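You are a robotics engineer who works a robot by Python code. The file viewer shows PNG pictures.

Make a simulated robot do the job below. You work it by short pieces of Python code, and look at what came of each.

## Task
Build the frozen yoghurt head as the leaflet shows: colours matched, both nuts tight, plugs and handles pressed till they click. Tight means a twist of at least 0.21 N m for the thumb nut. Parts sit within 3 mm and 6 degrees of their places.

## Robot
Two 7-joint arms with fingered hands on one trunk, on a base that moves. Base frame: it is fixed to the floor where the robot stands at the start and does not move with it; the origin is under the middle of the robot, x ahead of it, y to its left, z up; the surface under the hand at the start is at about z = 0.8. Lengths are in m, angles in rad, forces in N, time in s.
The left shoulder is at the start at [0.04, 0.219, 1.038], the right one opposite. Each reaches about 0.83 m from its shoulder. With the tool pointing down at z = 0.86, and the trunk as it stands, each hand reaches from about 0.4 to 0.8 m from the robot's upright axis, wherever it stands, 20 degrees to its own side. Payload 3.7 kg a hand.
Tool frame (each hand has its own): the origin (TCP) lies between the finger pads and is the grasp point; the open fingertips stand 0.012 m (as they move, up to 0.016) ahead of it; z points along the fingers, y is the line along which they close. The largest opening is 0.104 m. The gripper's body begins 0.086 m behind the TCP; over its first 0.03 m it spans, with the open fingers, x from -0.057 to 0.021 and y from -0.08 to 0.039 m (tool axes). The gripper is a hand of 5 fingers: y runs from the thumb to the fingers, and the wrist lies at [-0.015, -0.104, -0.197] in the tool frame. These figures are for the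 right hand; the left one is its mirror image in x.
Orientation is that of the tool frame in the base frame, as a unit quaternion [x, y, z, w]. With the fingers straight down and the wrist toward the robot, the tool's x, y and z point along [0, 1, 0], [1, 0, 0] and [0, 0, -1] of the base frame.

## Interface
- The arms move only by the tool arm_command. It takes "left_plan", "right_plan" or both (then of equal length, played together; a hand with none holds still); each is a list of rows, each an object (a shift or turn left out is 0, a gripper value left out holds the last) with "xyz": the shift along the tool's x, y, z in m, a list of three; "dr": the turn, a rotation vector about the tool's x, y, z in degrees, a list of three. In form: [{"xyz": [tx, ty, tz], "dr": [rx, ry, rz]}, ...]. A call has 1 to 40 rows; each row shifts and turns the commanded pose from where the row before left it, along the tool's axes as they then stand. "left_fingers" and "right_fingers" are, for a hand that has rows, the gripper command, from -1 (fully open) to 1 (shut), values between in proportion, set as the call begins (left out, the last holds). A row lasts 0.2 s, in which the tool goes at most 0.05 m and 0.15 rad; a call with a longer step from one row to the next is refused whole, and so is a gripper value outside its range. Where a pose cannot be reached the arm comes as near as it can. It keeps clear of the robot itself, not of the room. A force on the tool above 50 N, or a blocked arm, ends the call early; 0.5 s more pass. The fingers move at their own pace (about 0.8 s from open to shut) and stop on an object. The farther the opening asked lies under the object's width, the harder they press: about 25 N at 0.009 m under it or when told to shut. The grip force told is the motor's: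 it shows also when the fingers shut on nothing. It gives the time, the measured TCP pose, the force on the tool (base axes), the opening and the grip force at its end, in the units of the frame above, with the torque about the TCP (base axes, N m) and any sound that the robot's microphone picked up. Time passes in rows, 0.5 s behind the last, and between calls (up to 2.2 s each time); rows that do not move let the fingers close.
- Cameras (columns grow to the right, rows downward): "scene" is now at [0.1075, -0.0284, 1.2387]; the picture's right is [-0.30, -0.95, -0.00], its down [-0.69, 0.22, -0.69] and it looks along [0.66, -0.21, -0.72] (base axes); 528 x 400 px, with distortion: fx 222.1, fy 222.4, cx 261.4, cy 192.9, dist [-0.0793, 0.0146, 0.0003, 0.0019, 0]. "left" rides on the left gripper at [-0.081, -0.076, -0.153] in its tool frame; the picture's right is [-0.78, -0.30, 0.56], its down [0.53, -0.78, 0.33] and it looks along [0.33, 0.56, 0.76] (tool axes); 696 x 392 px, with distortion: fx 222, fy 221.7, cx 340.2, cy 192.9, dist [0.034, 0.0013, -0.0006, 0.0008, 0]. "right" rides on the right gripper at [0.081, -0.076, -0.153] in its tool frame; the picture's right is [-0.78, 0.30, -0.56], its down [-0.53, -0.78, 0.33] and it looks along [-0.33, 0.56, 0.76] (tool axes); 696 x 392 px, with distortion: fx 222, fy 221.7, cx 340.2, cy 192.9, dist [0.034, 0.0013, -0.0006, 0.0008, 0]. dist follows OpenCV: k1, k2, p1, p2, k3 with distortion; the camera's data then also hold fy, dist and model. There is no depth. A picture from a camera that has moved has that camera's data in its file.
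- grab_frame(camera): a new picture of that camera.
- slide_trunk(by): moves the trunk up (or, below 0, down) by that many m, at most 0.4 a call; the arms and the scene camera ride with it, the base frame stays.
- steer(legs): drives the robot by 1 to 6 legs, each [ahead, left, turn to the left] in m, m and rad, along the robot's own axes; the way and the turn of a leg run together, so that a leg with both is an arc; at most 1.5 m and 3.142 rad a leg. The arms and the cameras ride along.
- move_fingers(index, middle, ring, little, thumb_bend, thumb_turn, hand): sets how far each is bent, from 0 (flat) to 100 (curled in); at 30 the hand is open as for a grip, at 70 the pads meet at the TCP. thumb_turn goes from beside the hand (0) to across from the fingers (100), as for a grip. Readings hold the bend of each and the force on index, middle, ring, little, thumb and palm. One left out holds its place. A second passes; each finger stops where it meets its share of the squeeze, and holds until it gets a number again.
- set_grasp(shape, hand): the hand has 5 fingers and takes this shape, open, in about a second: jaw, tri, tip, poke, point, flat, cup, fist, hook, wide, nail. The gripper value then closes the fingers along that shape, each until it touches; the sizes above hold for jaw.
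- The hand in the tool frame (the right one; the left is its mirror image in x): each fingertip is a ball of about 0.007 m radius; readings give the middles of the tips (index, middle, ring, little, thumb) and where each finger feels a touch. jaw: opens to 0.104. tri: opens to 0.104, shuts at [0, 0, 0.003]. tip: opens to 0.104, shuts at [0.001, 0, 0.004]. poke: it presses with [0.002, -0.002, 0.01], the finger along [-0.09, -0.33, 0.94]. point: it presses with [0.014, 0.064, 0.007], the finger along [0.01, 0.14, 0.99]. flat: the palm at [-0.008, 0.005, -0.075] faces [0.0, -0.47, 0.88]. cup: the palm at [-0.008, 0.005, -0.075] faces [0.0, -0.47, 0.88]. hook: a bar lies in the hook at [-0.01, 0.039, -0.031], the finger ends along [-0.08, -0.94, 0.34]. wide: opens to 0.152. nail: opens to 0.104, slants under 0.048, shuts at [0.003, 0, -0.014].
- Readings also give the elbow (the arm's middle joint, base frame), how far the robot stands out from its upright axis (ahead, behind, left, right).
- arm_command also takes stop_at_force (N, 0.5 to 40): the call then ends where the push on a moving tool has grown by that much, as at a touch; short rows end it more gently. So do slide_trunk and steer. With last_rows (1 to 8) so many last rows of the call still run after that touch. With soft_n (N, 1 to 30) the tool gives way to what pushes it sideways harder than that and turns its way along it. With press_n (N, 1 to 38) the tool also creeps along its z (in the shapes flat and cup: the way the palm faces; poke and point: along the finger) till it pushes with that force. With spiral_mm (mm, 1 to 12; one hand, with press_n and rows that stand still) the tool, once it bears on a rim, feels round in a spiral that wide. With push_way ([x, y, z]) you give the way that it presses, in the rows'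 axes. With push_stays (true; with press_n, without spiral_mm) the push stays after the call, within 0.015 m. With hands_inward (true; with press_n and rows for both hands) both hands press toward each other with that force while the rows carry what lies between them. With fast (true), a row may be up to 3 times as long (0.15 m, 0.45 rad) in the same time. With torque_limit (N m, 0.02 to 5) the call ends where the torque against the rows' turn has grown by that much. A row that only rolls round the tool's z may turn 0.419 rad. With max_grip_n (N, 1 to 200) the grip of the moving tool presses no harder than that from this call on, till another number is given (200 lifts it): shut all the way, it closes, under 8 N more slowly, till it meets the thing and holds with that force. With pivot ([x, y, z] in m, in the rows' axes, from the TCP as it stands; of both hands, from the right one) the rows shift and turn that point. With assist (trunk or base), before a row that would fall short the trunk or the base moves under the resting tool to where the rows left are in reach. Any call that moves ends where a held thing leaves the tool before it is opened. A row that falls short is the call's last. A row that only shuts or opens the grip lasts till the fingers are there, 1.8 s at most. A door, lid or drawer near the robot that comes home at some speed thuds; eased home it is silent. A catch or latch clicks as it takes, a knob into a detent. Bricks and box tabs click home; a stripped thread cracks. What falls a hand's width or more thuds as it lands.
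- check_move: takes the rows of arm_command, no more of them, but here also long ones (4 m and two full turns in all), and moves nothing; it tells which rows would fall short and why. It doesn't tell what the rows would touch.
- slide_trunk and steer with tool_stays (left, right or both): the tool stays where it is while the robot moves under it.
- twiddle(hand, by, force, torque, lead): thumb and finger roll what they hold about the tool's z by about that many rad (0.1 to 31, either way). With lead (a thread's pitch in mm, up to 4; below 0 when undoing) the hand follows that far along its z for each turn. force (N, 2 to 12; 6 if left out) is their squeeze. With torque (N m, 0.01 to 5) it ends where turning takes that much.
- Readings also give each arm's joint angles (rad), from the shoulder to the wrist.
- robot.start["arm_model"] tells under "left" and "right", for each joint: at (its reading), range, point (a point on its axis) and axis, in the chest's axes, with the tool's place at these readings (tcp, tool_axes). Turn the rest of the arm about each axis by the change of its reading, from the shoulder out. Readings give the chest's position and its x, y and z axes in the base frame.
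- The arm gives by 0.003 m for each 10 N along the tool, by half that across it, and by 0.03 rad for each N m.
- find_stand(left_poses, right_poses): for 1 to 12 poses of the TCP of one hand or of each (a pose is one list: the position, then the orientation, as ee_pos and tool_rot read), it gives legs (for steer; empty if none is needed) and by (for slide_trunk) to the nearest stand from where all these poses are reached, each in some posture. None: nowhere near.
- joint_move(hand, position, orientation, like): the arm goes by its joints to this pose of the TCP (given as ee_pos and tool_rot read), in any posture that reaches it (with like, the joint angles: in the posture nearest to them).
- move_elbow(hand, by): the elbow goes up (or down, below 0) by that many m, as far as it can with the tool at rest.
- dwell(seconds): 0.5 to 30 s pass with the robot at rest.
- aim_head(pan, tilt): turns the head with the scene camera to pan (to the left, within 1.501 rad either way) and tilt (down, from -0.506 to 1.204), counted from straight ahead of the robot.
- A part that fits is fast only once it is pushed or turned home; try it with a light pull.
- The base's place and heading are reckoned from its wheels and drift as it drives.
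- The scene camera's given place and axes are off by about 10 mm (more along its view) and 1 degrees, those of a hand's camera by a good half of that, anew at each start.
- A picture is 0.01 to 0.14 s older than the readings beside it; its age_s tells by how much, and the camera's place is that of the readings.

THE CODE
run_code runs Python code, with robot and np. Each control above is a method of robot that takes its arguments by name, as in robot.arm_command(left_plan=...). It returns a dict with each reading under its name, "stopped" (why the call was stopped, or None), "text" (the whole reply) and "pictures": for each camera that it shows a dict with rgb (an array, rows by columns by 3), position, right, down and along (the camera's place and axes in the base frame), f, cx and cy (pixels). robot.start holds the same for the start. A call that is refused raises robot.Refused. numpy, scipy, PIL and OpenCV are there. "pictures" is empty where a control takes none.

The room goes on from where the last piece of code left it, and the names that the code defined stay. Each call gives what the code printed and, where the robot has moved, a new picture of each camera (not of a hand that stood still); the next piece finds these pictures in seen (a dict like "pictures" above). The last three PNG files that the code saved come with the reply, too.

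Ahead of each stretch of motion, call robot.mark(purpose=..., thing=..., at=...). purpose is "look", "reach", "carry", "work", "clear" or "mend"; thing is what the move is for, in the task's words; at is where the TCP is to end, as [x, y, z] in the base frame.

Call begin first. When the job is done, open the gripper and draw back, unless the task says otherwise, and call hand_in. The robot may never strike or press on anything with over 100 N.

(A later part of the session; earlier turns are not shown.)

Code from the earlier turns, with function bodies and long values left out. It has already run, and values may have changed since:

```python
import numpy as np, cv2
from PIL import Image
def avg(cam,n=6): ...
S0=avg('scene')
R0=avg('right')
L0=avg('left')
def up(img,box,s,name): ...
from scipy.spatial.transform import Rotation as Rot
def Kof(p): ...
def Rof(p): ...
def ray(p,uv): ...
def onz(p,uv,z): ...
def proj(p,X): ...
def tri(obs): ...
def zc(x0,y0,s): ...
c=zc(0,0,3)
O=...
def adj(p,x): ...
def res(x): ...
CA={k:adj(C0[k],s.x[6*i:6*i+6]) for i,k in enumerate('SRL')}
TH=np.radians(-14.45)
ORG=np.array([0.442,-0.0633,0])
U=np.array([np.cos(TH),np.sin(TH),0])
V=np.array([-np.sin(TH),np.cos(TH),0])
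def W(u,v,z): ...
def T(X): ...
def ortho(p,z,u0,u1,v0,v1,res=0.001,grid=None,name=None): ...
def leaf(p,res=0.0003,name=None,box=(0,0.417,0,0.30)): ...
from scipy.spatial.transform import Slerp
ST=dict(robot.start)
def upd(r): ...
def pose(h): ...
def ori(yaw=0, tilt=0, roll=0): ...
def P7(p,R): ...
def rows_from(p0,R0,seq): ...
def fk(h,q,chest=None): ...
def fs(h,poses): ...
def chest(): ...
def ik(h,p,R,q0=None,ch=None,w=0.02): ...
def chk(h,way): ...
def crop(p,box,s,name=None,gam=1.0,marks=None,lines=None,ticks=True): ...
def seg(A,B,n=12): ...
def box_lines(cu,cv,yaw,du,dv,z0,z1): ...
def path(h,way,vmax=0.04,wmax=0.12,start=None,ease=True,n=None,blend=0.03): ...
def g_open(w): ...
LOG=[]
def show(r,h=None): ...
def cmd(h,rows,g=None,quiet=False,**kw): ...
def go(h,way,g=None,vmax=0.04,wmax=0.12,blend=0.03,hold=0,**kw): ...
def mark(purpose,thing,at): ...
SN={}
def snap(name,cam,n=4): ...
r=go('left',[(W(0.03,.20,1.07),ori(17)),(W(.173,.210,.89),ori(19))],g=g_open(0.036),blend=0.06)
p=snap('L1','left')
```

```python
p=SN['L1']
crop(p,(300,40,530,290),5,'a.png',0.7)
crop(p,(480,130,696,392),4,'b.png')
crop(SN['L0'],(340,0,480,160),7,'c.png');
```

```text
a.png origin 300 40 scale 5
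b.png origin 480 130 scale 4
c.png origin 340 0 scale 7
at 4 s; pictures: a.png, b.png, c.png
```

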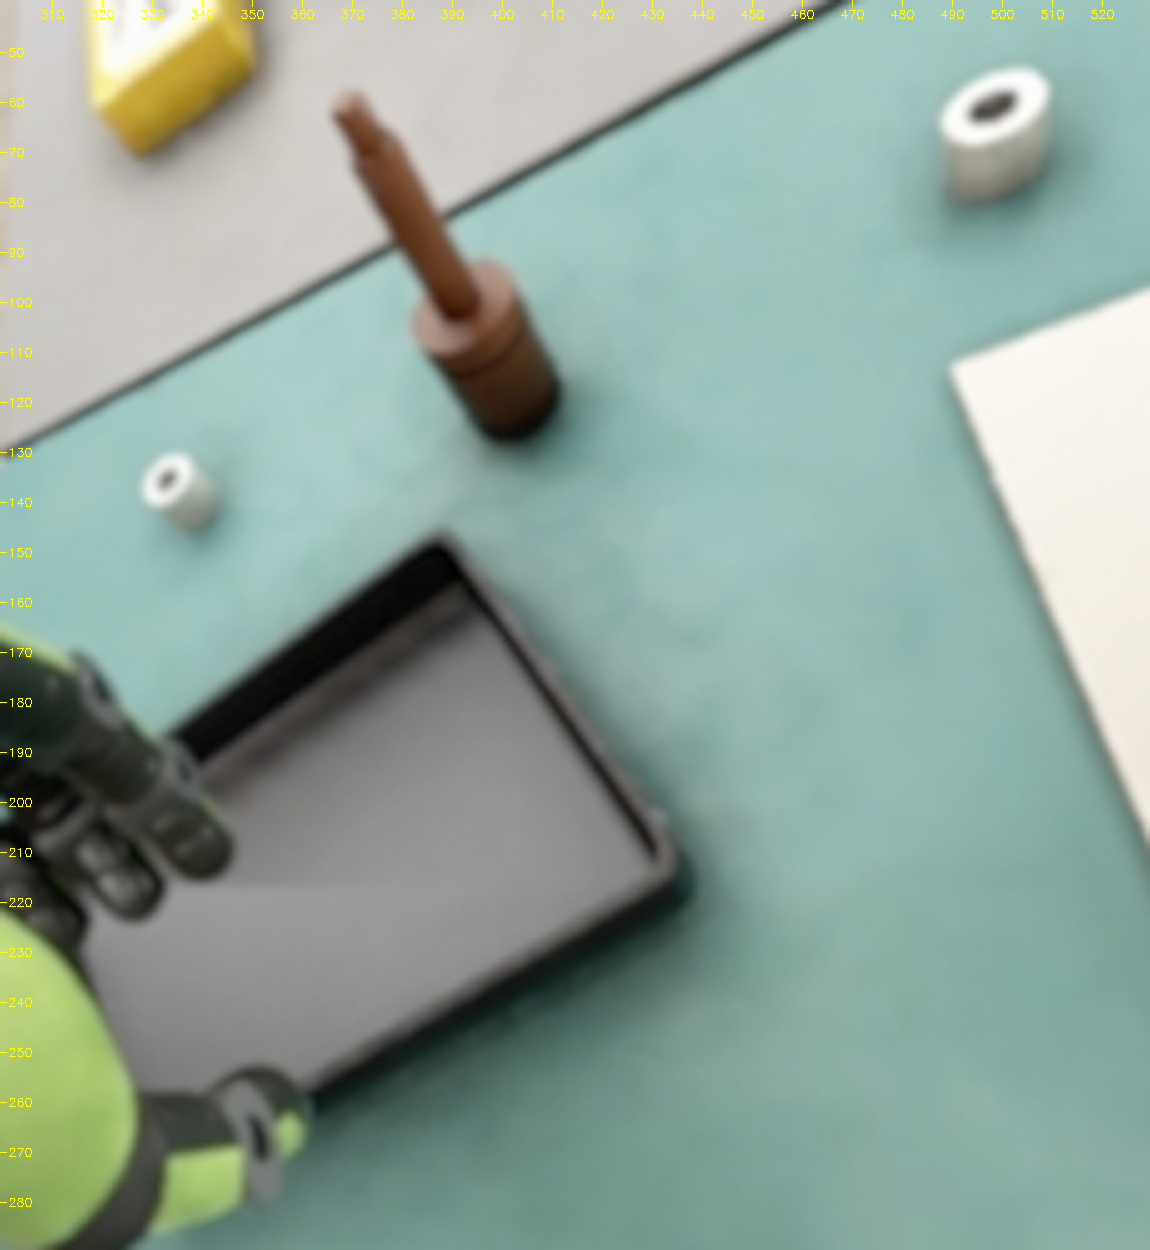

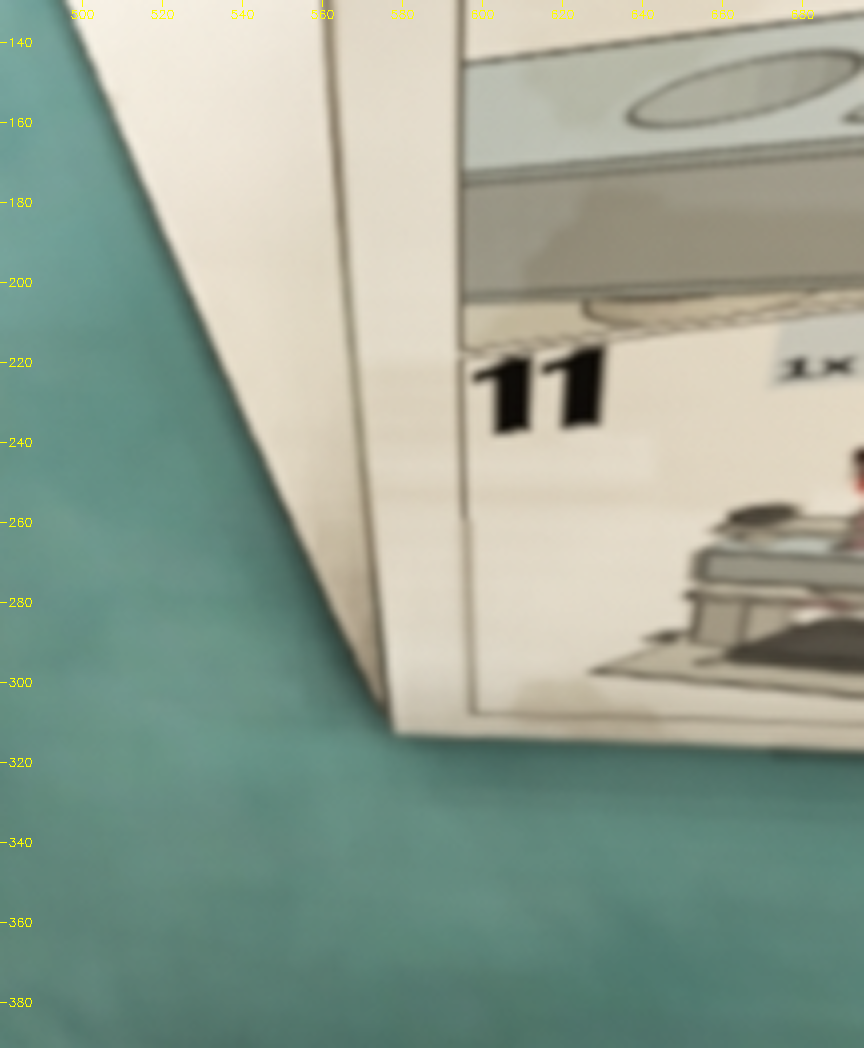

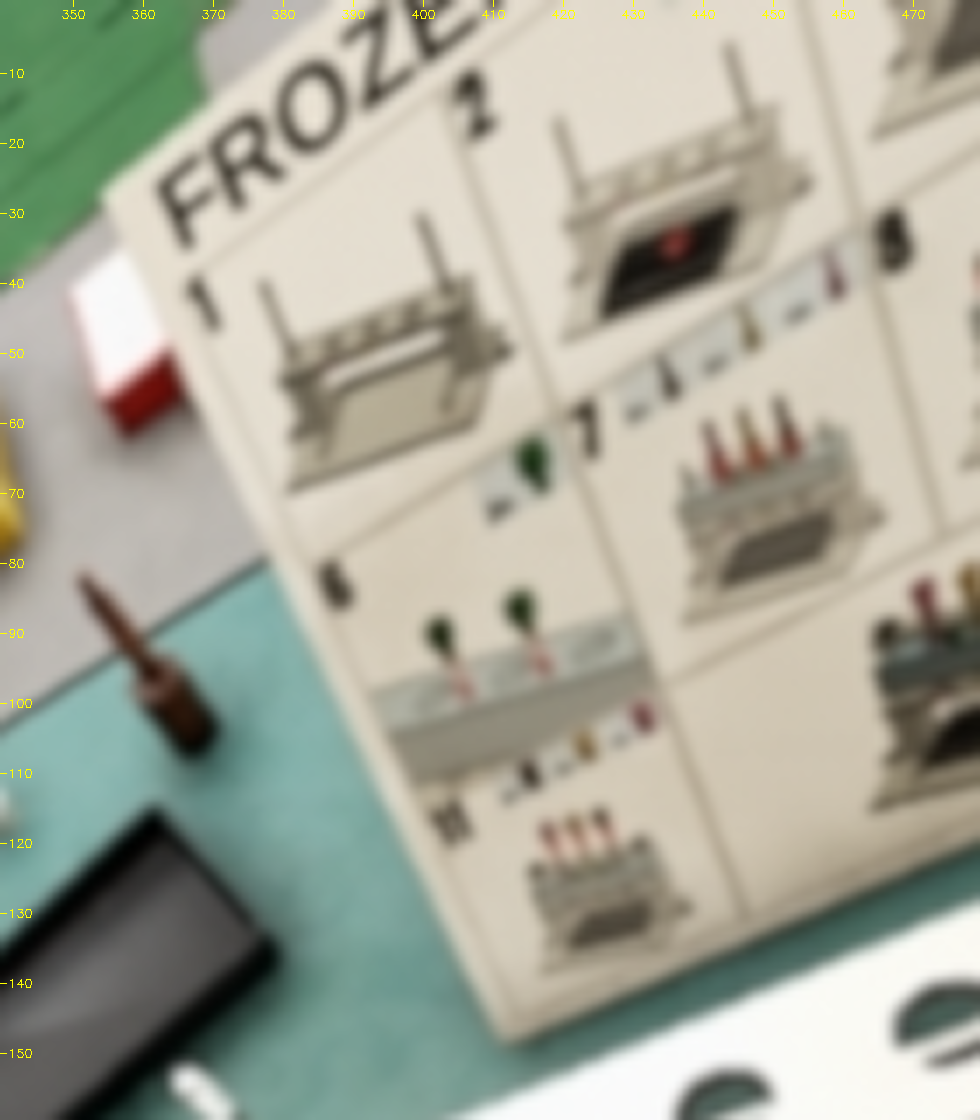

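```python
for n in('L0','L1','R0'):
    p=SN[n];h=p['cam'];R=Rot.from_quat(p['st'][h+'_tool_rot']);print(n,R.inv().apply(p['position']-np.array(p['st'][h+'_ee_pos'])),R.inv().apply(p['along']),p['st'][h+'_ee_pos'])
for n in('S0','S1'): print(SN[n]['position'],SN[n]['along'],SN[n]['st']['chest position'],SN[n]['st']['right_ee_pos'],SN[n]['st']['robot x, y, heading'])
from scipy.sparse import lil_matrix
EP=[np.array([ORG[0],ORG[1],TH])]   # table frame in the reported base frame, per stand of the base
for n in SN: SN[n]['ep']=0
MC=dict(scene=np.zeros(6),left=np.zeros(6),right=np.zeros(6));SNOISE={}
OBS={n:{k+'0':np.array(uv) for k,uv in o.items()} for n,o in O.items()}
del OBS['trayFL'];del OBS['trayBR']
LM={};TIPS=[];CONS=[]
def ob(sn,**kw):
    for k,uv in kw.items(): OBS.setdefault(k,{})[sn]=np.array(uv,float)
def setep(e):
    global ORG,TH,U,V
    ORG=np.array([e[0],e[1],0]);TH=e[2];U=np.array([np.cos(TH),np.sin(TH),0]);V=np.array([-np.sin(TH),np.cos(TH),0])
def rz(t): c,s=np.cos(t),np.sin(t);return np.array([[c,-s,0],[s,c,0],[0,0,1]])
def rv(w): return cv2.Rodrigues(np.array(w,float))[0]
def camT(p,m=None,e=None,nz=None):
    m=MC[p['cam']] if m is None else m;e=EP[p['ep']] if e is None else e
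    if 'R0_' not in p: p['R0_']=Rof(p)
    R=p['R0_'];o=np.array(p['position'])+R@m[:3];R=R@rv(m[3:]);Rz=rz(e[2]).T
    o=Rz@(o-np.array([e[0],e[1],0]));R=Rz@R
    if nz is not None: o=o+nz[:3];R=rv(nz[3:])@R
    return o,R
def pj(p,o,R,X):
    cc=(np.atleast_2d(X)-o)@R;x=cc[:,0]/cc[:,2];y=cc[:,1]/cc[:,2];r2=x*x+y*y;k1,k2,p1,p2,k3=p['dist'];rad=1+k1*r2+k2*r2**2
    return np.c_[(x*rad+2*p1*x*y+p2*(r2+2*x*x))*p['f']+p['cx'],(y*rad+p1*(r2+2*y*y)+2*p2*x*y)*p['fy']+p['cy']]
def C(n,noise=True):
    """corrected camera, in the present base frame"""
    p=SN[n];o,R=camT(p,nz=SNOISE.get(n) if noise else None);q={k:v for k,v in p.items() if k!='R0_'};q['position']=W(*o);q['right'],q['down'],q['along']=(rz(TH)@R).T;return q
def snap(name,cam,n=4):
    p=avg(cam,n);p['cam']=cam;p['st']={k:v for k,v in ST.items() if k not in('arm_model','text')};p['ep']=len(EP)-1;SN[name]=p;return p
SIGN=dict(scene=(.0005,.001),left=(.0004,.0012),right=(.0004,.0012));SIGM=dict(scene=(.008,.012),left=(.004,.007),right=(.004,.007))
OSIG={}
def BA(verbose=True,thr=1.0):
    lms=[k for k in OBS if len(OBS[k])>=2];li={k:i for i,k in enumerate(lms)}
    for k in lms:
        if k not in LM: LM[k]=T(tri([(C(s),uv) for s,uv in OBS[k].items()])[0])
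    sns=sorted({s for k in lms for s in OBS[k]}|{t[0] for t in TIPS});cams=['scene','left','right']
    ie=18;isn=ie+3*len(EP);il=isn+6*len(sns)
    x0=np.r_[np.concatenate([MC[c] for c in cams]),np.concatenate(EP),np.concatenate([SNOISE.get(s,np.zeros(6)) for s in sns]),np.concatenate([LM[k] for k in lms])]
    per={s:([li[k] for k in lms if s in OBS[k]],np.array([OBS[k][s] for k in lms if s in OBS[k]]).reshape(-1,2),np.array([OSIG.get(k,.4) for k in lms if s in OBS[k]])) for s in sns}
    e0=EP[0].copy();cons=[c for c in CONS if all(k in li for k in c[0])]
    def f(x,sp=None):
        X=x[il:].reshape(-1,3);r=[]
        def add(v,cols):
            r.append(np.ravel(v))
            if sp is not None: sp.extend([cols]*np.size(v))
        for j,s in enumerate(sns):
            p=SN[s];ci=cams.index(p['cam']);m=x[6*ci:6*ci+6];e=x[ie+3*p['ep']:ie+3*p['ep']+3];nz=x[isn+6*j:isn+6*j+6]
            idx,uv,sg=per[s];base=list(range(6*ci,6*ci+6))+list(range(ie+3*p['ep'],ie+3*p['ep']+3))+list(range(isn+6*j,isn+6*j+6))
            if idx:
                o,R=camT(p,m,e,nz);d=(pj(p,o,R,X[idx])-uv)/sg[:,None];r.append(d.ravel())
                if sp is not None:
                    for i in idx: sp.extend([base+[il+3*i,il+3*i+1,il+3*i+2]]*2)
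            sg=SIGN[p['cam']];add(np.r_[nz[:3]/sg[0],nz[3:]/sg[1]],list(range(isn+6*j,isn+6*j+6)))
        for s,Xt,uv,sg in TIPS:
            p=SN[s];h=p['cam'];ci=cams.index(h);o,R=camT(p,x[6*ci:6*ci+6],np.zeros(3));Xw=np.array(p['st'][h+'_ee_pos'])+Rot.from_quat(p['st'][h+'_tool_rot']).apply(Xt)
            add((pj(p,o,R,Xw)[0]-uv)/sg,list(range(6*ci,6*ci+6)))
        for ci,c in enumerate(cams): add(np.r_[x[6*ci:6*ci+3]/SIGM[c][0],x[6*ci+3:6*ci+6]/SIGM[c][1]],list(range(6*ci,6*ci+6)))
        add((x[ie:ie+3]-e0)/1e-5,[ie,ie+1,ie+2])
        for k in range(1,len(EP)): add((x[ie+3*k:ie+3*k+3]-x0[ie+3*k:ie+3*k+3])/.05,list(range(ie+3*k,ie+3*k+3)))
        for ks,fn in cons: add(fn(*[X[li[k]] for k in ks]),[il+3*li[k]+a for k in ks for a in range(3)])
        return np.concatenate(r)
    sp=[];r0=f(x0,sp);S=lil_matrix((len(r0),len(x0)),dtype=int)
    for i,cols in enumerate(sp): S[i,cols]=1
    from scipy.optimize._numdiff import approx_derivative,group_columns
    import scipy.sparse as sps
    S=S.tocsr();grp=group_columns(S);x=x0.copy()
    for it in range(12):
        r=f(x);J=approx_derivative(f,x,method='2-point',abs_step=1e-6,f0=r,sparsity=(S,grp));w=1/np.sqrt(1+(r/2)**2)
        H=(J.T@sps.diags(w)@J).toarray()+np.eye(len(x))*1e-3;dx=-np.linalg.solve(H,J.T@(w*r));x+=dx
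        if np.abs(dx[:il]).max()<1e-5: break
    sd=np.sqrt(np.diag(np.linalg.inv(H)))
    for ci,c in enumerate(cams): MC[c]=x[6*ci:6*ci+6].copy()
    for k in range(len(EP)): EP[k]=x[ie+3*k:ie+3*k+3].copy()
    for j,s in enumerate(sns): SNOISE[s]=x[isn+6*j:isn+6*j+6].copy()
    for k in lms: LM[k]=x[il+3*li[k]:il+3*li[k]+3].copy()
    setep(EP[-1])
    if verbose:
        print('rms',np.sqrt(np.mean(f(x)**2)),'it',it)
        for ci,c in enumerate(cams): print(c,np.round(MC[c]*1000,1),'+-',np.round(sd[6*ci:6*ci+6]*1000,1))
        print('EP',EP[-1],'+-',sd[isn-3:isn])
        for k in lms:
            for s,uv in OBS[k].items():
                d=proj(C(s),W(*LM[k]))-uv
                if np.abs(d).max()>thr: print('  res',k,s,np.round(d,1))
        for s,Xt,uv,sg in TIPS:
            p=SN[s];h=p['cam'];o,R=camT(p,None,np.zeros(3));Xw=np.array(p['st'][h+'_ee_pos'])+Rot.from_quat(p['st'][h+'_tool_rot']).apply(Xt);d=pj(p,o,R,Xw)[0]-uv
            if np.abs(d).max()>thr: print('  tip',s,np.round(d,1))
def samez(a,b,s=.0003): CONS.append(((a,b),lambda A,B:np.array([(A[2]-B[2])/s])))
for a_,b_ in(('studLb','studRb'),('topFR','topBR'),('topBR','topBL'),('leafBL','leafBR'),('baseFL','baseFR'),('hole1','hole2'),('hole2','hole3'),('studLt','studRt')): samez(a_,b_)
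for a_,b_ in(('studLb','studLt'),('studRb','studRt')): CONS.append(((a_,b_),lambda A,B:(A[:2]-B[:2])/.0006))
ob('L1',spacer=(333,135.5),btop=(369.5,60.5),leafBL=(577.8,312.5),trayBR=(388,146.5),trayFR=(436,213.5),n6=(620,55),n11=(615,226))
ob('L0',trayBR=(362,114.8),trayFR=(378,134),n6=(387.5,83),n11=(404,117));ob('S0',trayBR=(184.5,146.2),trayFR=(190,163.3));ob('R0',trayBR=(205.3,44.5),trayFR=(179,69.3),n6=c(671,164),n11=c(596,285))
ft=SN['L1']['st']['left_fingertips'];TIPS+=[('L1',ft[0],np.array((339,208)),1.5),('L1',ft[1],np.array((325.5,216.5)),1.5)]
BA();
for k in('spacer','btop','trayBR','trayFR','leafBL','hole1','hole2','hole3','studLt','studRt'): print(k,LM[k])
```

```text
L0 [-0.0818 -0.0763 -0.152 ] [0.3328 0.5552 0.7622] [0.2856, 0.071, 1.1549]
L1 [-0.082  -0.0767 -0.1521] [0.3352 0.556  0.7606] [0.6622, 0.098, 0.8908]
R0 [ 0.0815 -0.0772 -0.1527] [-0.3359  0.5535  0.762 ] [0.3916, -0.2974, 1.1214]
[ 0.1075 -0.0284  1.2387] [ 0.661  -0.206  -0.7215] [-0.0, -0.0013, 1.0373] [0.3916, -0.2974, 1.1214] [-0.0012, 0.0019, 0.0]
[ 0.109  -0.0285  1.2385] [ 0.6602 -0.2059 -0.7223] [0.0016, -0.0008, 1.0369] [0.392, -0.2973, 1.1212] [-0.0012, 0.0019, 0.0]
rms 0.5795647027564985 it 4
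scene [  2.3   6.1 -16.9   3.8   0.6 -10.7] +- [2.2 2.1 2.5 3.1 2.4 3.1]
left [-0.  -0.1 -5.6  2.  -1.5 -2.4] +- [1.1 1.  2.9 2.  2.4 3.2]
right [-7.  -4.7  2.6  2.7 -3.8 -2.1] +- [2.3 1.8 2.4 2.4 2.8 3.4]
EP [ 0.442  -0.0633 -0.2522] +- [0. 0. 0.]
  res noz1 R0 [-0.1 -1.1]
  res trayFR L0 [-0.3 -1.4]
spacer [0.3573 0.2682 0.8153]
btop [0.339  0.1598 0.9042]
trayBR [0.295  0.1807 0.8186]
trayFR [0.196  0.1421 0.8213]
leafBL [0.1121 0.0691 0.798 ]
hole1 [-0.0025  0.0594  0.8955]
hole2 [-0.0023  0.0046  0.8955]
hole3 [-0.0023 -0.0502  0.8955]
studLt [-0.0022  0.1125  1.0076]
studRt [-0.0012 -0.1032  1.0076]
at 4 s; pictures: none, as the robot has not moved
```

```python
i1=ortho(C('L1'),0.82,0.12,0.33,0.11,0.35,0.0004,0.02);i2=ortho(C('S0'),0.82,0.12,0.33,0.11,0.35,0.0004,0.02);i3=ortho(C('R0'),0.82,0.12,0.33,0.11,0.35,0.0004,0.02)
Image.fromarray((255*(np.hstack([i1,i2,i3])/255.)**.6).astype(np.uint8)).save('a.png')
p=C('L1');print([T(onz(p,uv,.82)) for uv in((361,256.5),(430,217),(337,184.5),(383,148.5))])
```

```text
[array([0.1642, 0.229 , 0.82  ]), array([0.194 , 0.1483, 0.82  ]), array([0.2645, 0.2591, 0.82  ]), array([0.2941, 0.1871, 0.82  ])]
at 4 s; pictures: a.png
```

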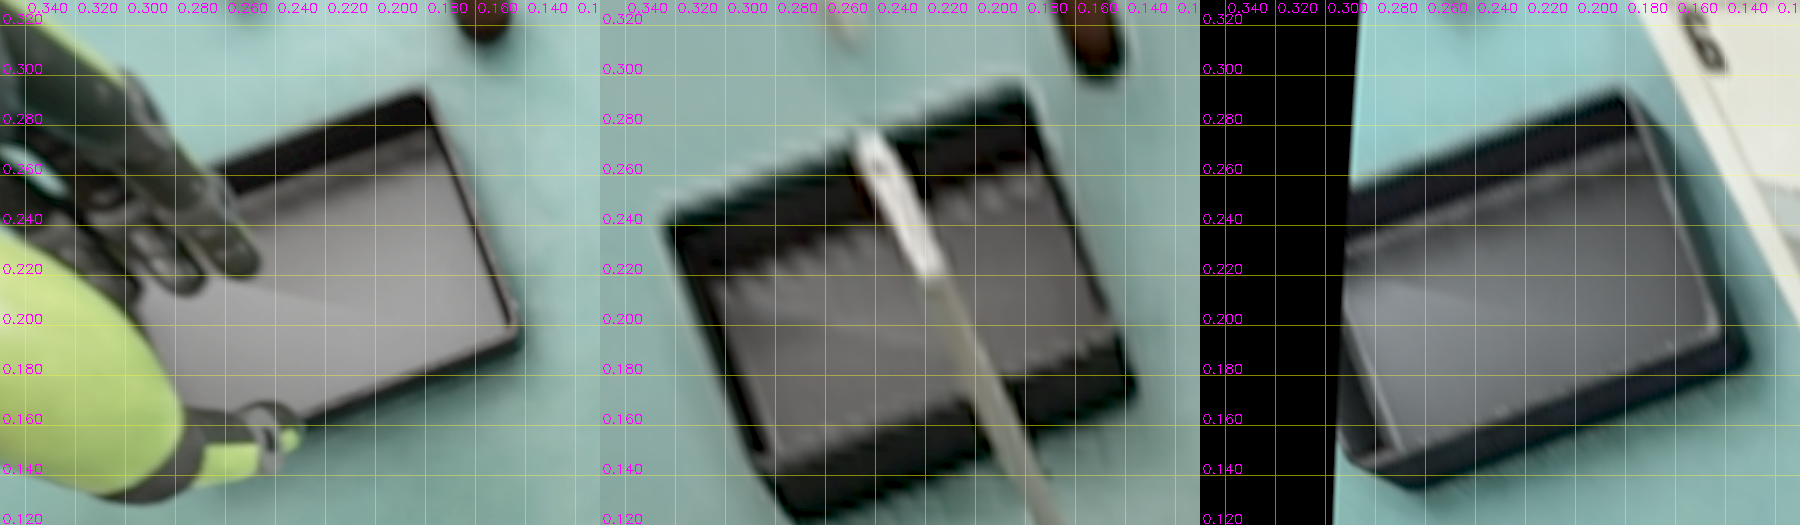

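```python
G=W(.1715,.2145,.8165);mark('reach','drip tray',G)
r=go('left',[(W(.1715,.2145,.84),ori(20.5))],vmax=0.03)
r=go('left',[(G,ori(20.5))],vmax=0.012,stop_at_force=4)
r=cmd('left',[{}],g=1,max_grip_n=20)
print(r['left_fingertips'],r['left_bend'])
p=snap('L2','left')
crop(C('L2'),(250,80,520,330),4,'a.png',0.7);
```

```text
left T [0.1714 0.2124 0.8399] F [0.1, -0.4, 0.2] M [0.01, -0.03, 0.0] w 0.0361 gf 0.0 ff [0.1, 0.0, 0.0, 0.0, 0.0, 0.0]
stopped: None | time: 5.0 | left joints allow a turn about the tool's z of: [1.396, -1.047]
left T [0.1728 0.2131 0.8371] F [-0.3, -1.1, 0.6] M [-0.03, 0.01, -0.03] w 0.0366 gf 0.1 ff [0.1, 0.3, 0.1, 0.0, 0.0, 0.1]
stopped: stopped in row 2 (left hand): the force on the tool changed by as much as was asked; the commanded pose now lies on the row's line, as far along as the tool got | time: 6.2 | left joints allow a turn about the tool's z of: [1.396, -1.047] | stopped in row 2 (left hand): the force on the tool changed by as much as was asked; the commanded pose now lies on the row's line, as far along as the tool got
left T [0.1728 0.2131 0.8371] F [0.6, 0.7, 0.2] M [-0.03, 0.0, -0.04] w 0.0016 gf 20.0 ff [0.0, 0.0, 0.0, 0.0, 0.0, 0.0]
stopped: None | time: 8.9 | left joints allow a turn about the tool's z of: [1.396, -1.047]
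[[-0.0069, 0.016, 0.0038], [0.0104, -0.0032, 0.001], [0.0277, 0.0068, 0.0006], [0.0426, 0.0085, -0.0122], [-0.0016, 0.0088, -0.0024]] [64.0, 73.0, 70.0, 70.0, 72.0, 100.0]
a.png origin 250 80 scale 4
at 9 s; pictures: scene, left, a.png
```

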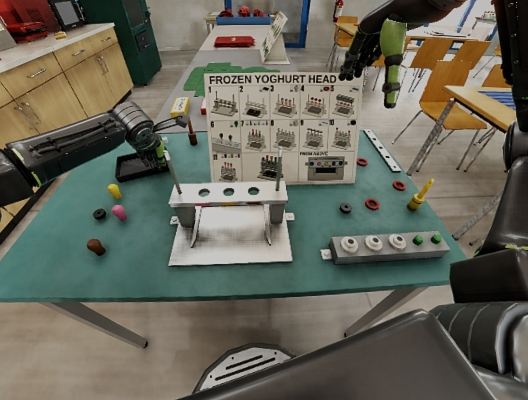

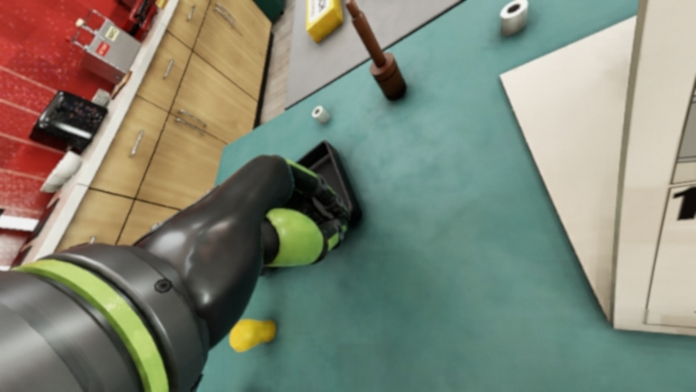

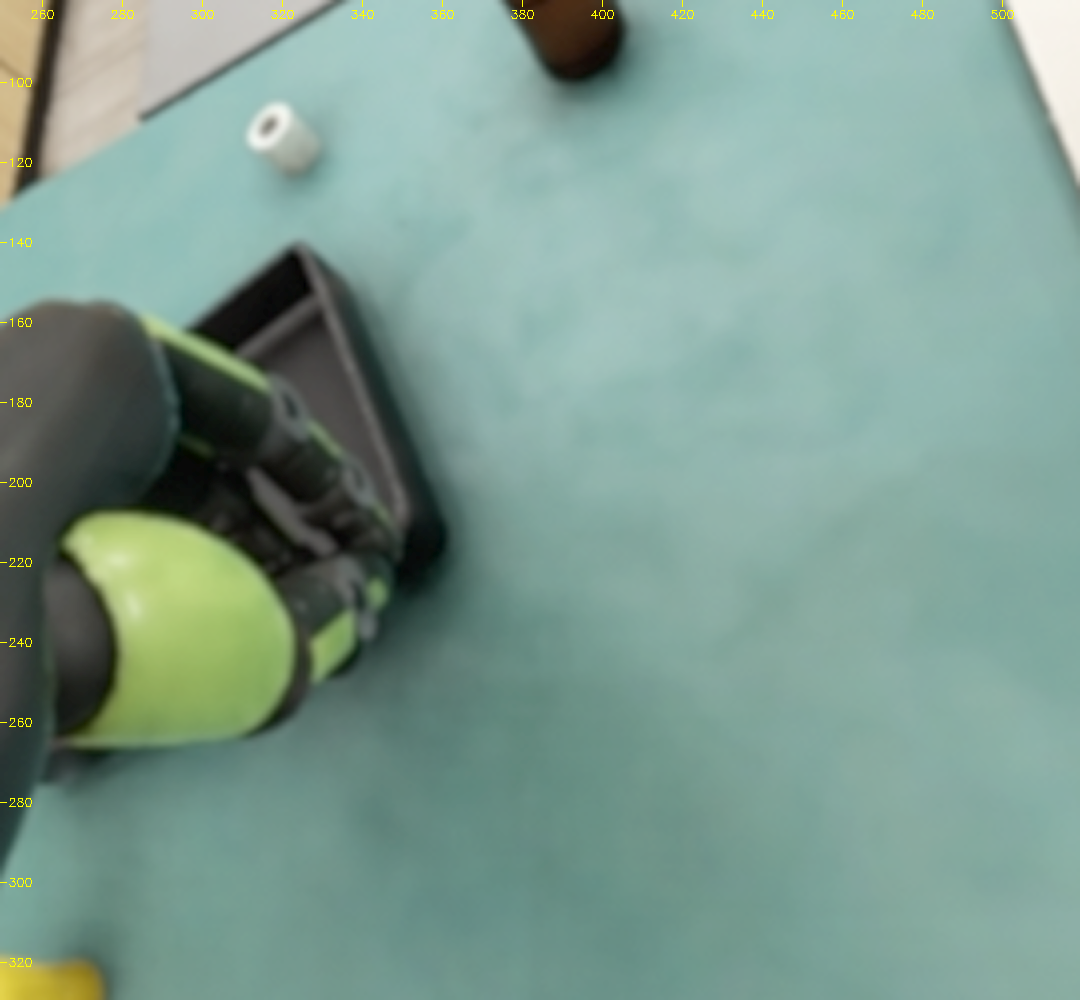

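```python
print([list(r['pictures']) for r in LOG])
for r in LOG[-4:]: print(r['text'][:1500],'\n')
ims=[r['pictures']['left']['rgb'] for r in LOG[-3:] if 'left' in r['pictures']]
if ims: Image.fromarray(np.vstack(ims)).save('a.png')
snap('S2','scene');crop(C('S2'),(90,85,220,210),8,'b.png',0.7);
```

```text
[[], [], [], []]
time: 4.0
left_ee_pos: [0.6622, 0.098, 0.8908]
left_tool_rot: [0.68, 0.733, -0.002, 0.001]
left_force: [-0.1, -0.3, -0.4]
left_moment: [0.01, 0.0, -0.01]
left_grip_width: 0.0361
left_gripper_force: 0.0
left_shape: jaw
left_bend: [56.0, 56.0, 56.0, 56.0, 56.0, 100.0]
left_finger forces: [0.1, 0.1, 0.0, 0.1, 0.1, 0.0]
left_fingertips: [[-0.0063, 0.0252, 0.0044], [0.0102, 0.0242, 0.0034], [0.0265, 0.0265, 0.0003], [0.0425, 0.027, -0.0124], [0.0005, -0.0258, 0.0025]]
left_joint angles: [1.744, 0.346, -1.705, 1.182, 1.216, -1.178, 1.012]
left_elbow: [0.3441, 0.3078, 1.0873]
right_ee_pos: [0.392, -0.2973, 1.1212]
right_tool_rot: [0.707, 0.707, 0.0, -0.001]
right_force: [0.9, 0.2, -0.2]
right_moment: [0.02, -0.01, -0.04]
right_grip_width: 0.1034
right_gripper_force: 0.2
right_shape: jaw
right_bend: [30.0, 30.0, 30.0, 30.0, 30.0, 97.0]
right_finger forces: [0.0, 0.0, 0.1, 0.0, 0.0, 0.0]
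right_fingertips: [[0.0057, 0.0583, 0.0027], [-0.0114, 0.0589, 0.0037], [-0.0278, 0.0589, 0.0002], [-0.0424, 0.0566, -0.0188], [-0.0006, -0.0583, 0.0019]]
right_joint angles: [1.866, 1.047, -0.853, 1.911, -1.606, 2.011, -2.349]
right_elbow: [0.1995, -0.4873, 1.1001]
left joints allow a turn about the tool's z of: [1.222, -1.047]
trunk travel left (down, up): [-0.275, 0.196]
robot x, y, heading: [-0.0012, 0.0019, 0.0]
stands out: [0.723, 0.409, 0.378, 0.565]
chest position: [0.0016, -0.0008, 1.0369]
chest axes: [[1.0, 0.0, -0.0019], [0.0, 1.0, 0.0011], [0.0019, -0.0011, 1.0]]
head pan, tilt: [-0.304, 0 

time: 5.0
left_ee_pos: [0.661, 0.0996, 0.8399]
left_tool_rot: [0.668, 0.744, -0.003, -0.001]
left_force: [0.1, -0.4, 0.2]
left_moment: [0.01, -0.03, 0.0]
left_grip_width: 0.0361
left_gripper_force: 0.0
left_shape: jaw
left_bend: [56.0, 56.0, 56.0, 56.0, 56.0, 100.0]
left_finger forces: [0.1, 0.0, 0.0, 0.0, 0.0, 0.0]
left_fingertips: [[-0.0063, 0.0252, 0.0044], [0.0102, 0.0242, 0.0034], [0.0265, 0.0265, 0.0003], [0.0425, 0.027, -0.0124], [0.0005, -0.0258, 0.0025]]
left_joint angles: [1.679, 0.347, -1.763, 1.197, 1.154, -1.117, 1.105]
left_elbow: [0.3469, 0.3091, 1.0658]
right_ee_pos: [0.3921, -0.2973, 1.1212]
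right_tool_rot: [0.707, 0.707, 0.0, -0.001]
right_force: [1.2, -0.5, 0.3]
right_moment: [0.02, 0.0, 0.04]
right_grip_width: 0.1034
right_gripper_force: 0.0
right_shape: jaw
right_bend: [30.0, 30.0, 30.0, 30.0, 30.0, 97.0]
right_finger forces: [0.0, 0.1, 0.0, 0.0, 0.0, 0.0]
right_fingertips: [[0.0057, 0.0583, 0.0027], [-0.0114, 0.0589, 0.0037], [-0.0278, 0.0589, 0.0002], [-0.0424, 0.0566, -0.0188], [-0.0006, -0.0583, 0.0019]]
right_joint angles: [1.868, 1.045, -0.853, 1.908, -1.606, 2.012, -2.349]
right_elbow: [0.1986, -0.484, 1.1004]
left joints allow a turn about the tool's z of: [1.396, -1.047]
trunk travel left (down, up): [-0.275, 0.196]
robot x, y, heading: [-0.0012, 0.0019, 0.0]
stands out: [0.723, 0.409, 0.38, 0.565]
chest position: [0.0018, -0.0016, 1.0358]
chest axes: [[1.0, 0.0, -0.002], [0.0, 1.0, 0.0011], [0.002, -0.0011, 1.0]]
head pan, tilt: [-0.304, 0.805] 

time: 6.2
left_ee_pos: [0.6625, 0.0999, 0.8371]
left_tool_rot: [0.667, 0.745, 0.001, 0.0]
left_force: [-0.3, -1.1, 0.6]
left_moment: [-0.03, 0.01, -0.03]
left_grip_width: 0.0366
left_gripper_force: 0.1
left_shape: jaw
left_bend: [56.0, 56.0, 56.0, 56.0, 56.0, 100.0]
left_finger forces: [0.1, 0.3, 0.1, 0.0, 0.0, 0.1]
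left_fingertips: [[-0.0063, 0.0252, 0.0044], [0.0102, 0.0242, 0.0034], [0.0265, 0.0265, 0.0003], [0.0425, 0.027, -0.0124], [0.0005, -0.0258, 0.0025]]
left_joint angles: [1.674, 0.347, -1.759, 1.199, 1.143, -1.117, 1.108]
left_elbow: [0.3467, 0.3089, 1.0666]
right_ee_pos: [0.3921, -0.2977, 1.1225]
right_tool_rot: [0.707, 0.707, 0.0, -0.001]
right_force: [0.1, 0.4, -0.4]
right_moment: [0.05, 0.0, 0.02]
right_grip_width: 0.1034
right_gripper_force: 0.0
right_shape: jaw
right_bend: [30.0, 30.0, 30.0, 30.0, 30.0, 97.0]
right_finger forces: [0.0, 0.1, 0.1, 0.0, 0.0, 0.0]
right_fingertips: [[0.0057, 0.0583, 0.0027], [-0.0114, 0.0589, 0.0037], [-0.0278, 0.0589, 0.0002], [-0.0424, 0.0566, -0.0188], [-0.0006, -0.0583, 0.0019]]
right_joint angles: [1.868, 1.045, -0.853, 1.908, -1.606, 2.012, -2.349]
right_elbow: [0.1986, -0.484, 1.1004]
left joints allow a turn about the tool's z of: [1.396, -1.047]
trunk travel left (down, up): [-0.274, 0.197]
robot x, y, heading: [-0.0012, 0.0019, 0.0]
stands out: [0.723, 0.409, 0.381, 0.564]
chest position: [0.0018, -0.0016, 1.0358]
chest axes: [[1.0, 0.0, -0.0019], [0.0, 1.0, 0.0011], [0.0019, -0.0011, 1.0]]
head pan, tilt: [-0.304, 0.80 

time: 8.9
left_ee_pos: [0.6625, 0.0999, 0.8371]
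left_tool_rot: [0.668, 0.744, -0.001, 0.0]
left_force: [0.6, 0.7, 0.2]
left_mean force: [0.11, -0.05, 0.08]
left_moment: [-0.03, 0.0, -0.04]
left_grip_width: 0.0016
left_gripper_force: 20.0
left_shape: jaw
left_bend: [64.0, 73.0, 70.0, 70.0, 72.0, 100.0]
left_finger forces: [0.0, 0.0, 0.0, 0.0, 0.0, 0.0]
left_fingertips: [[-0.0069, 0.016, 0.0038], [0.0104, -0.0032, 0.001], [0.0277, 0.0068, 0.0006], [0.0426, 0.0085, -0.0122], [-0.0016, 0.0088, -0.0024]]
left_joint angles: [1.674, 0.347, -1.759, 1.199, 1.143, -1.117, 1.108]
left_elbow: [0.3467, 0.3089, 1.0666]
right_ee_pos: [0.392, -0.2978, 1.1226]
right_tool_rot: [0.707, 0.707, 0.0, -0.001]
right_force: [0.7, 0.1, -0.7]
right_mean force: [-0.24, -0.02, 0.05]
right_moment: [0.0, 0.02, 0.01]
right_grip_width: 0.1034
right_gripper_force: 0.0
right_shape: jaw
right_bend: [30.0, 30.0, 30.0, 30.0, 30.0, 97.0]
right_finger forces: [0.0, 0.1, 0.0, 0.1, 0.1, 0.1]
right_fingertips: [[0.0057, 0.0583, 0.0027], [-0.0114, 0.0589, 0.0037], [-0.0278, 0.0589, 0.0002], [-0.0424, 0.0566, -0.0188], [-0.0006, -0.0583, 0.0019]]
right_joint angles: [1.868, 1.045, -0.853, 1.908, -1.606, 2.012, -2.349]
right_elbow: [0.1986, -0.484, 1.1004]
left joints allow a turn about the tool's z of: [1.396, -1.047]
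trunk travel left (down, up): [-0.274, 0.197]
robot x, y, heading: [-0.0012, 0.0019, 0.0]
stands out: [0.707, 0.409, 0.381, 0.565]
chest position: [0.0018, -0.0017, 1.0358]
chest axes: [[1.0, 0.0, -0.002], 

b.png origin 90 85 scale 8
at 9 s; pictures: b.png
```

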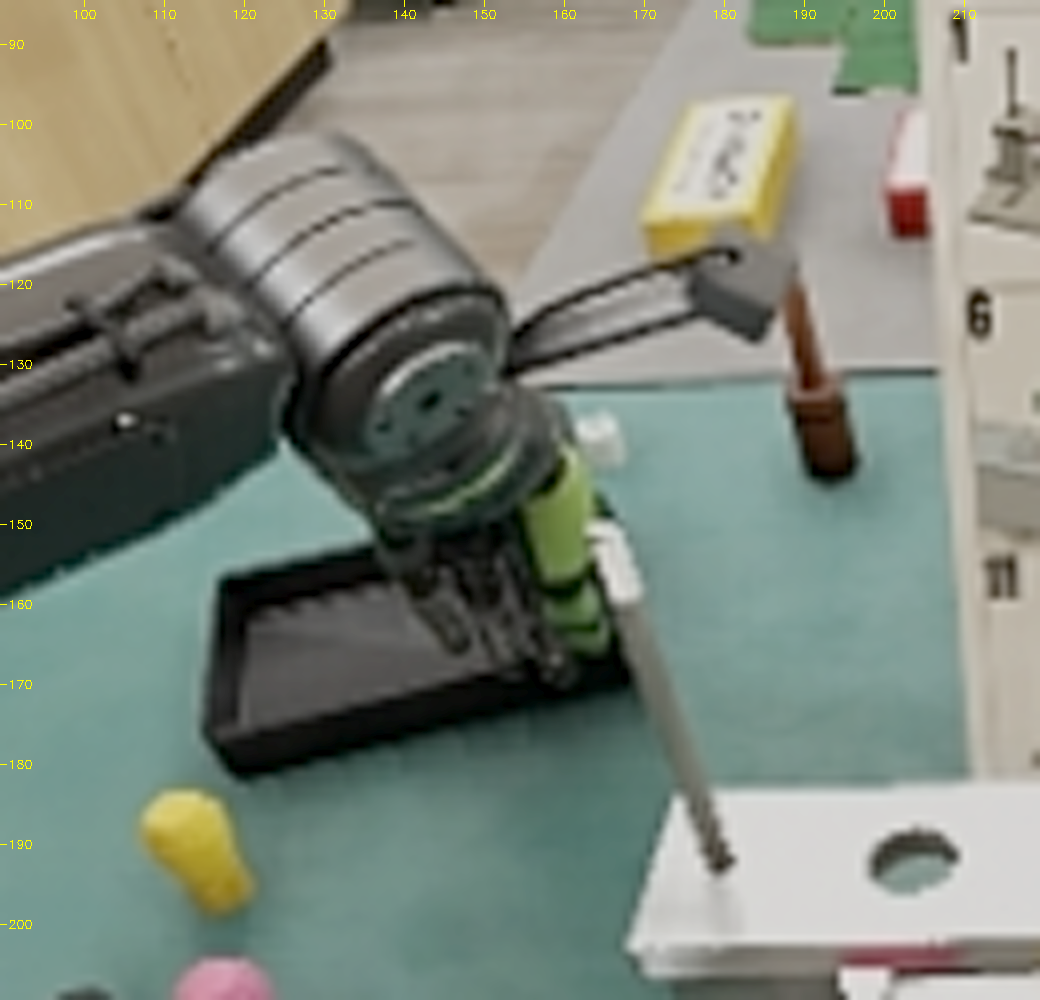

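```python
ob('L2',spacer=(316.7,110.8),leafBL=(613.5,327.5))
i1=ortho(C('L2'),0.82,0.10,0.33,0.16,0.41,0.0004,0.02);i2=ortho(C('S2'),0.82,0.10,0.33,0.16,0.41,0.0004,0.02)
Image.fromarray((255*(np.hstack([i1,i2])/255.)**.6).astype(np.uint8)).save('a.png')
p=C('L2');print([T(onz(p,uv,.82)) for uv in((324.5,140.5),(352,209),(297,161.5))])
p=C('S2');print([T(onz(p,uv,.82)) for uv in((116.7,157),(114.8,175.5))])
print(proj(C('L2'),W(*LM['spacer'])),proj(C('L2'),W(*LM['leafBL'])))
```

```text
[array([0.2949, 0.2476, 0.82  ]), array([0.1986, 0.2109, 0.82  ]), array([0.2804, 0.2922, 0.82  ])]
[array([0.2434, 0.3957, 0.82  ]), array([0.1508, 0.3623, 0.82  ])]
[316.0491 110.5296] [608.7618 325.2041]
at 9 s; pictures: a.png
```

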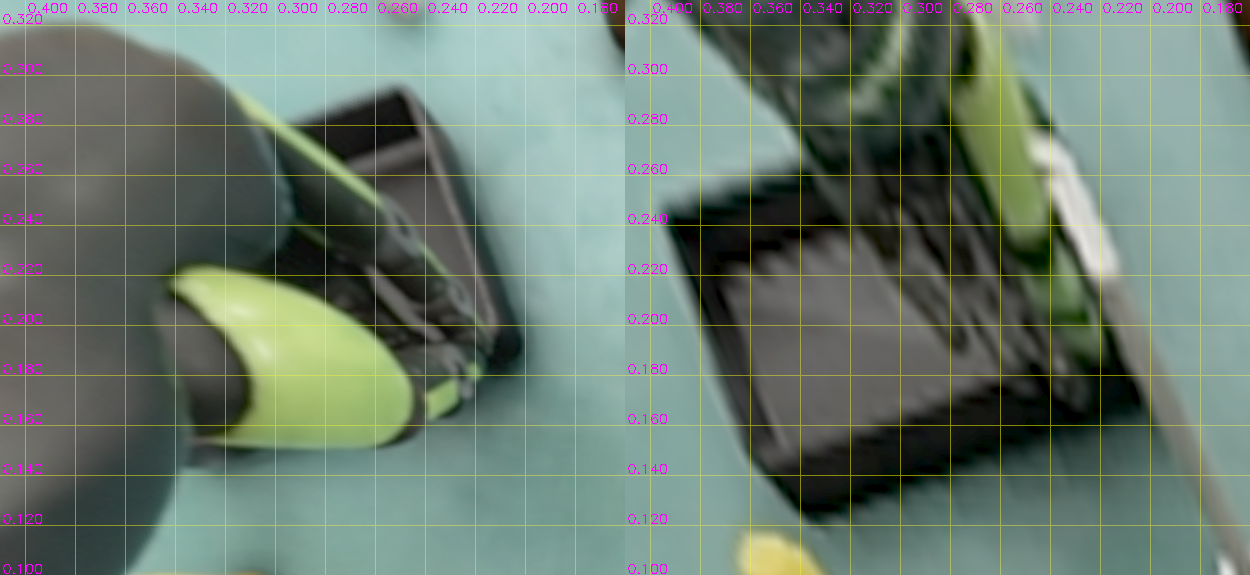

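```python
G=W(.1725,.2825,.8165);mark('mend','drip tray',G)
r=go('left',[(W(.1725,.235,.85),ori(20.5)),(W(.1725,.2825,.845),ori(20.5))],g=g_open(.036),vmax=0.025,blend=.02)
snap('L3','left');snap('S3','scene')
crop(C('L3'),(250,80,520,330),4,'a.png',0.7,lines=box_lines(.1715+.051*.937,.2825+.051*.35,20.5,.102,.152,.8,.82));
```

```text
left T [0.1709 0.284  0.8461] F [-0.5, 0.3, -0.5] M [-0.01, 0.0, 0.01] w 0.0349 gf 0.0 ff [0.0, 0.0, 0.0, 0.0, 0.0, 0.0]
stopped: None | time: 10.2 | left joints allow a turn about the tool's z of: [1.222, -1.047]
a.png origin 250 80 scale 4
at 10 s; pictures: scene, left, a.png
```

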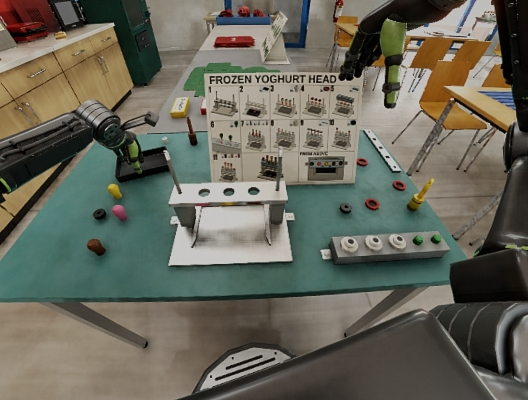

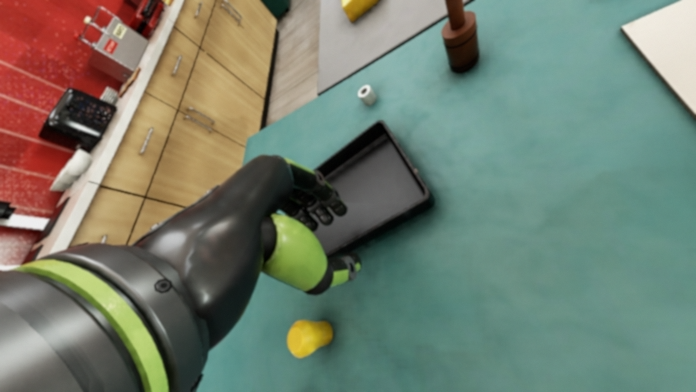

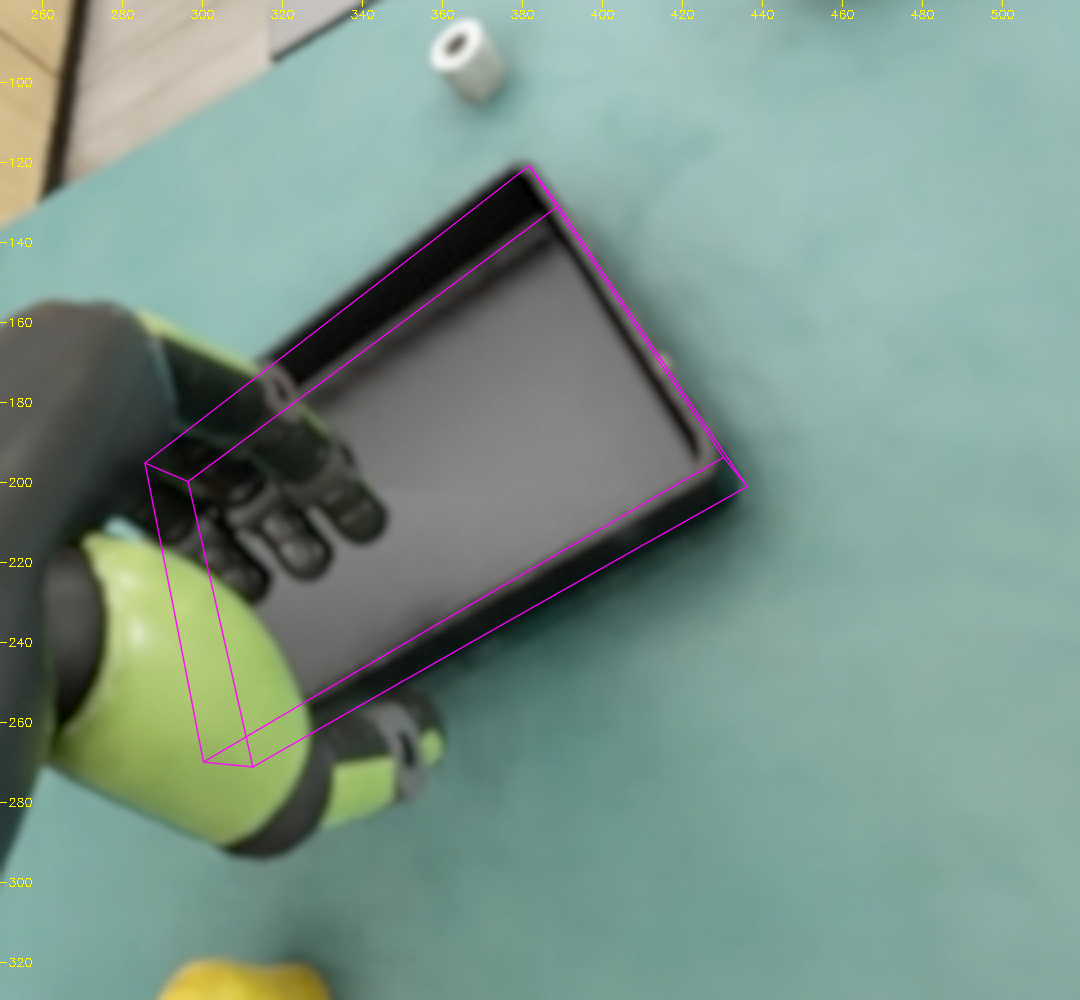

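```python
G=W(.1725,.2825,.8165);mark('reach','drip tray',G)
r=go('left',[(G,ori(20.5))],vmax=0.015,stop_at_force=4)
snap('L4a','left')
if not r['stopped']:
    r=cmd('left',[{}],g=1,max_grip_n=20)
print(r['left_fingertips'],r['left_bend'])
snap('L4','left')
crop(C('L4'),(250,80,520,330),4,'a.png',0.7);
```

```text
left T [0.1722 0.2817 0.8163] F [-0.4, 0.3, 0.4] M [0.02, 0.01, -0.02] w 0.0349 gf 0.1 ff [0.1, 0.0, 0.0, 0.1, 0.1, 0.1]
stopped: None | time: 11.8 | left joints allow a turn about the tool's z of: [1.222, -1.047]
left T [0.1721 0.2816 0.8163] F [-0.3, -0.4, 0.1] M [0.02, -0.01, 0.06] w 0.0 gf 20.2 ff [12.5, 4.0, 2.0, 0.0, 18.5, 0.1]
stopped: None | time: 13.9 | left joints allow a turn about the tool's z of: [1.222, -1.047]
[[-0.0111, 0.0031, 0.0044], [0.0109, 0.002, 0.0031], [0.0285, 0.0012, 0.0014], [0.0427, 0.0023, -0.0127], [-0.0014, -0.0104, 0.003]] [70.0, 71.0, 71.0, 72.0, 68.0, 100.0]
a.png origin 250 80 scale 4
at 14 s; pictures: scene, left, a.png
```

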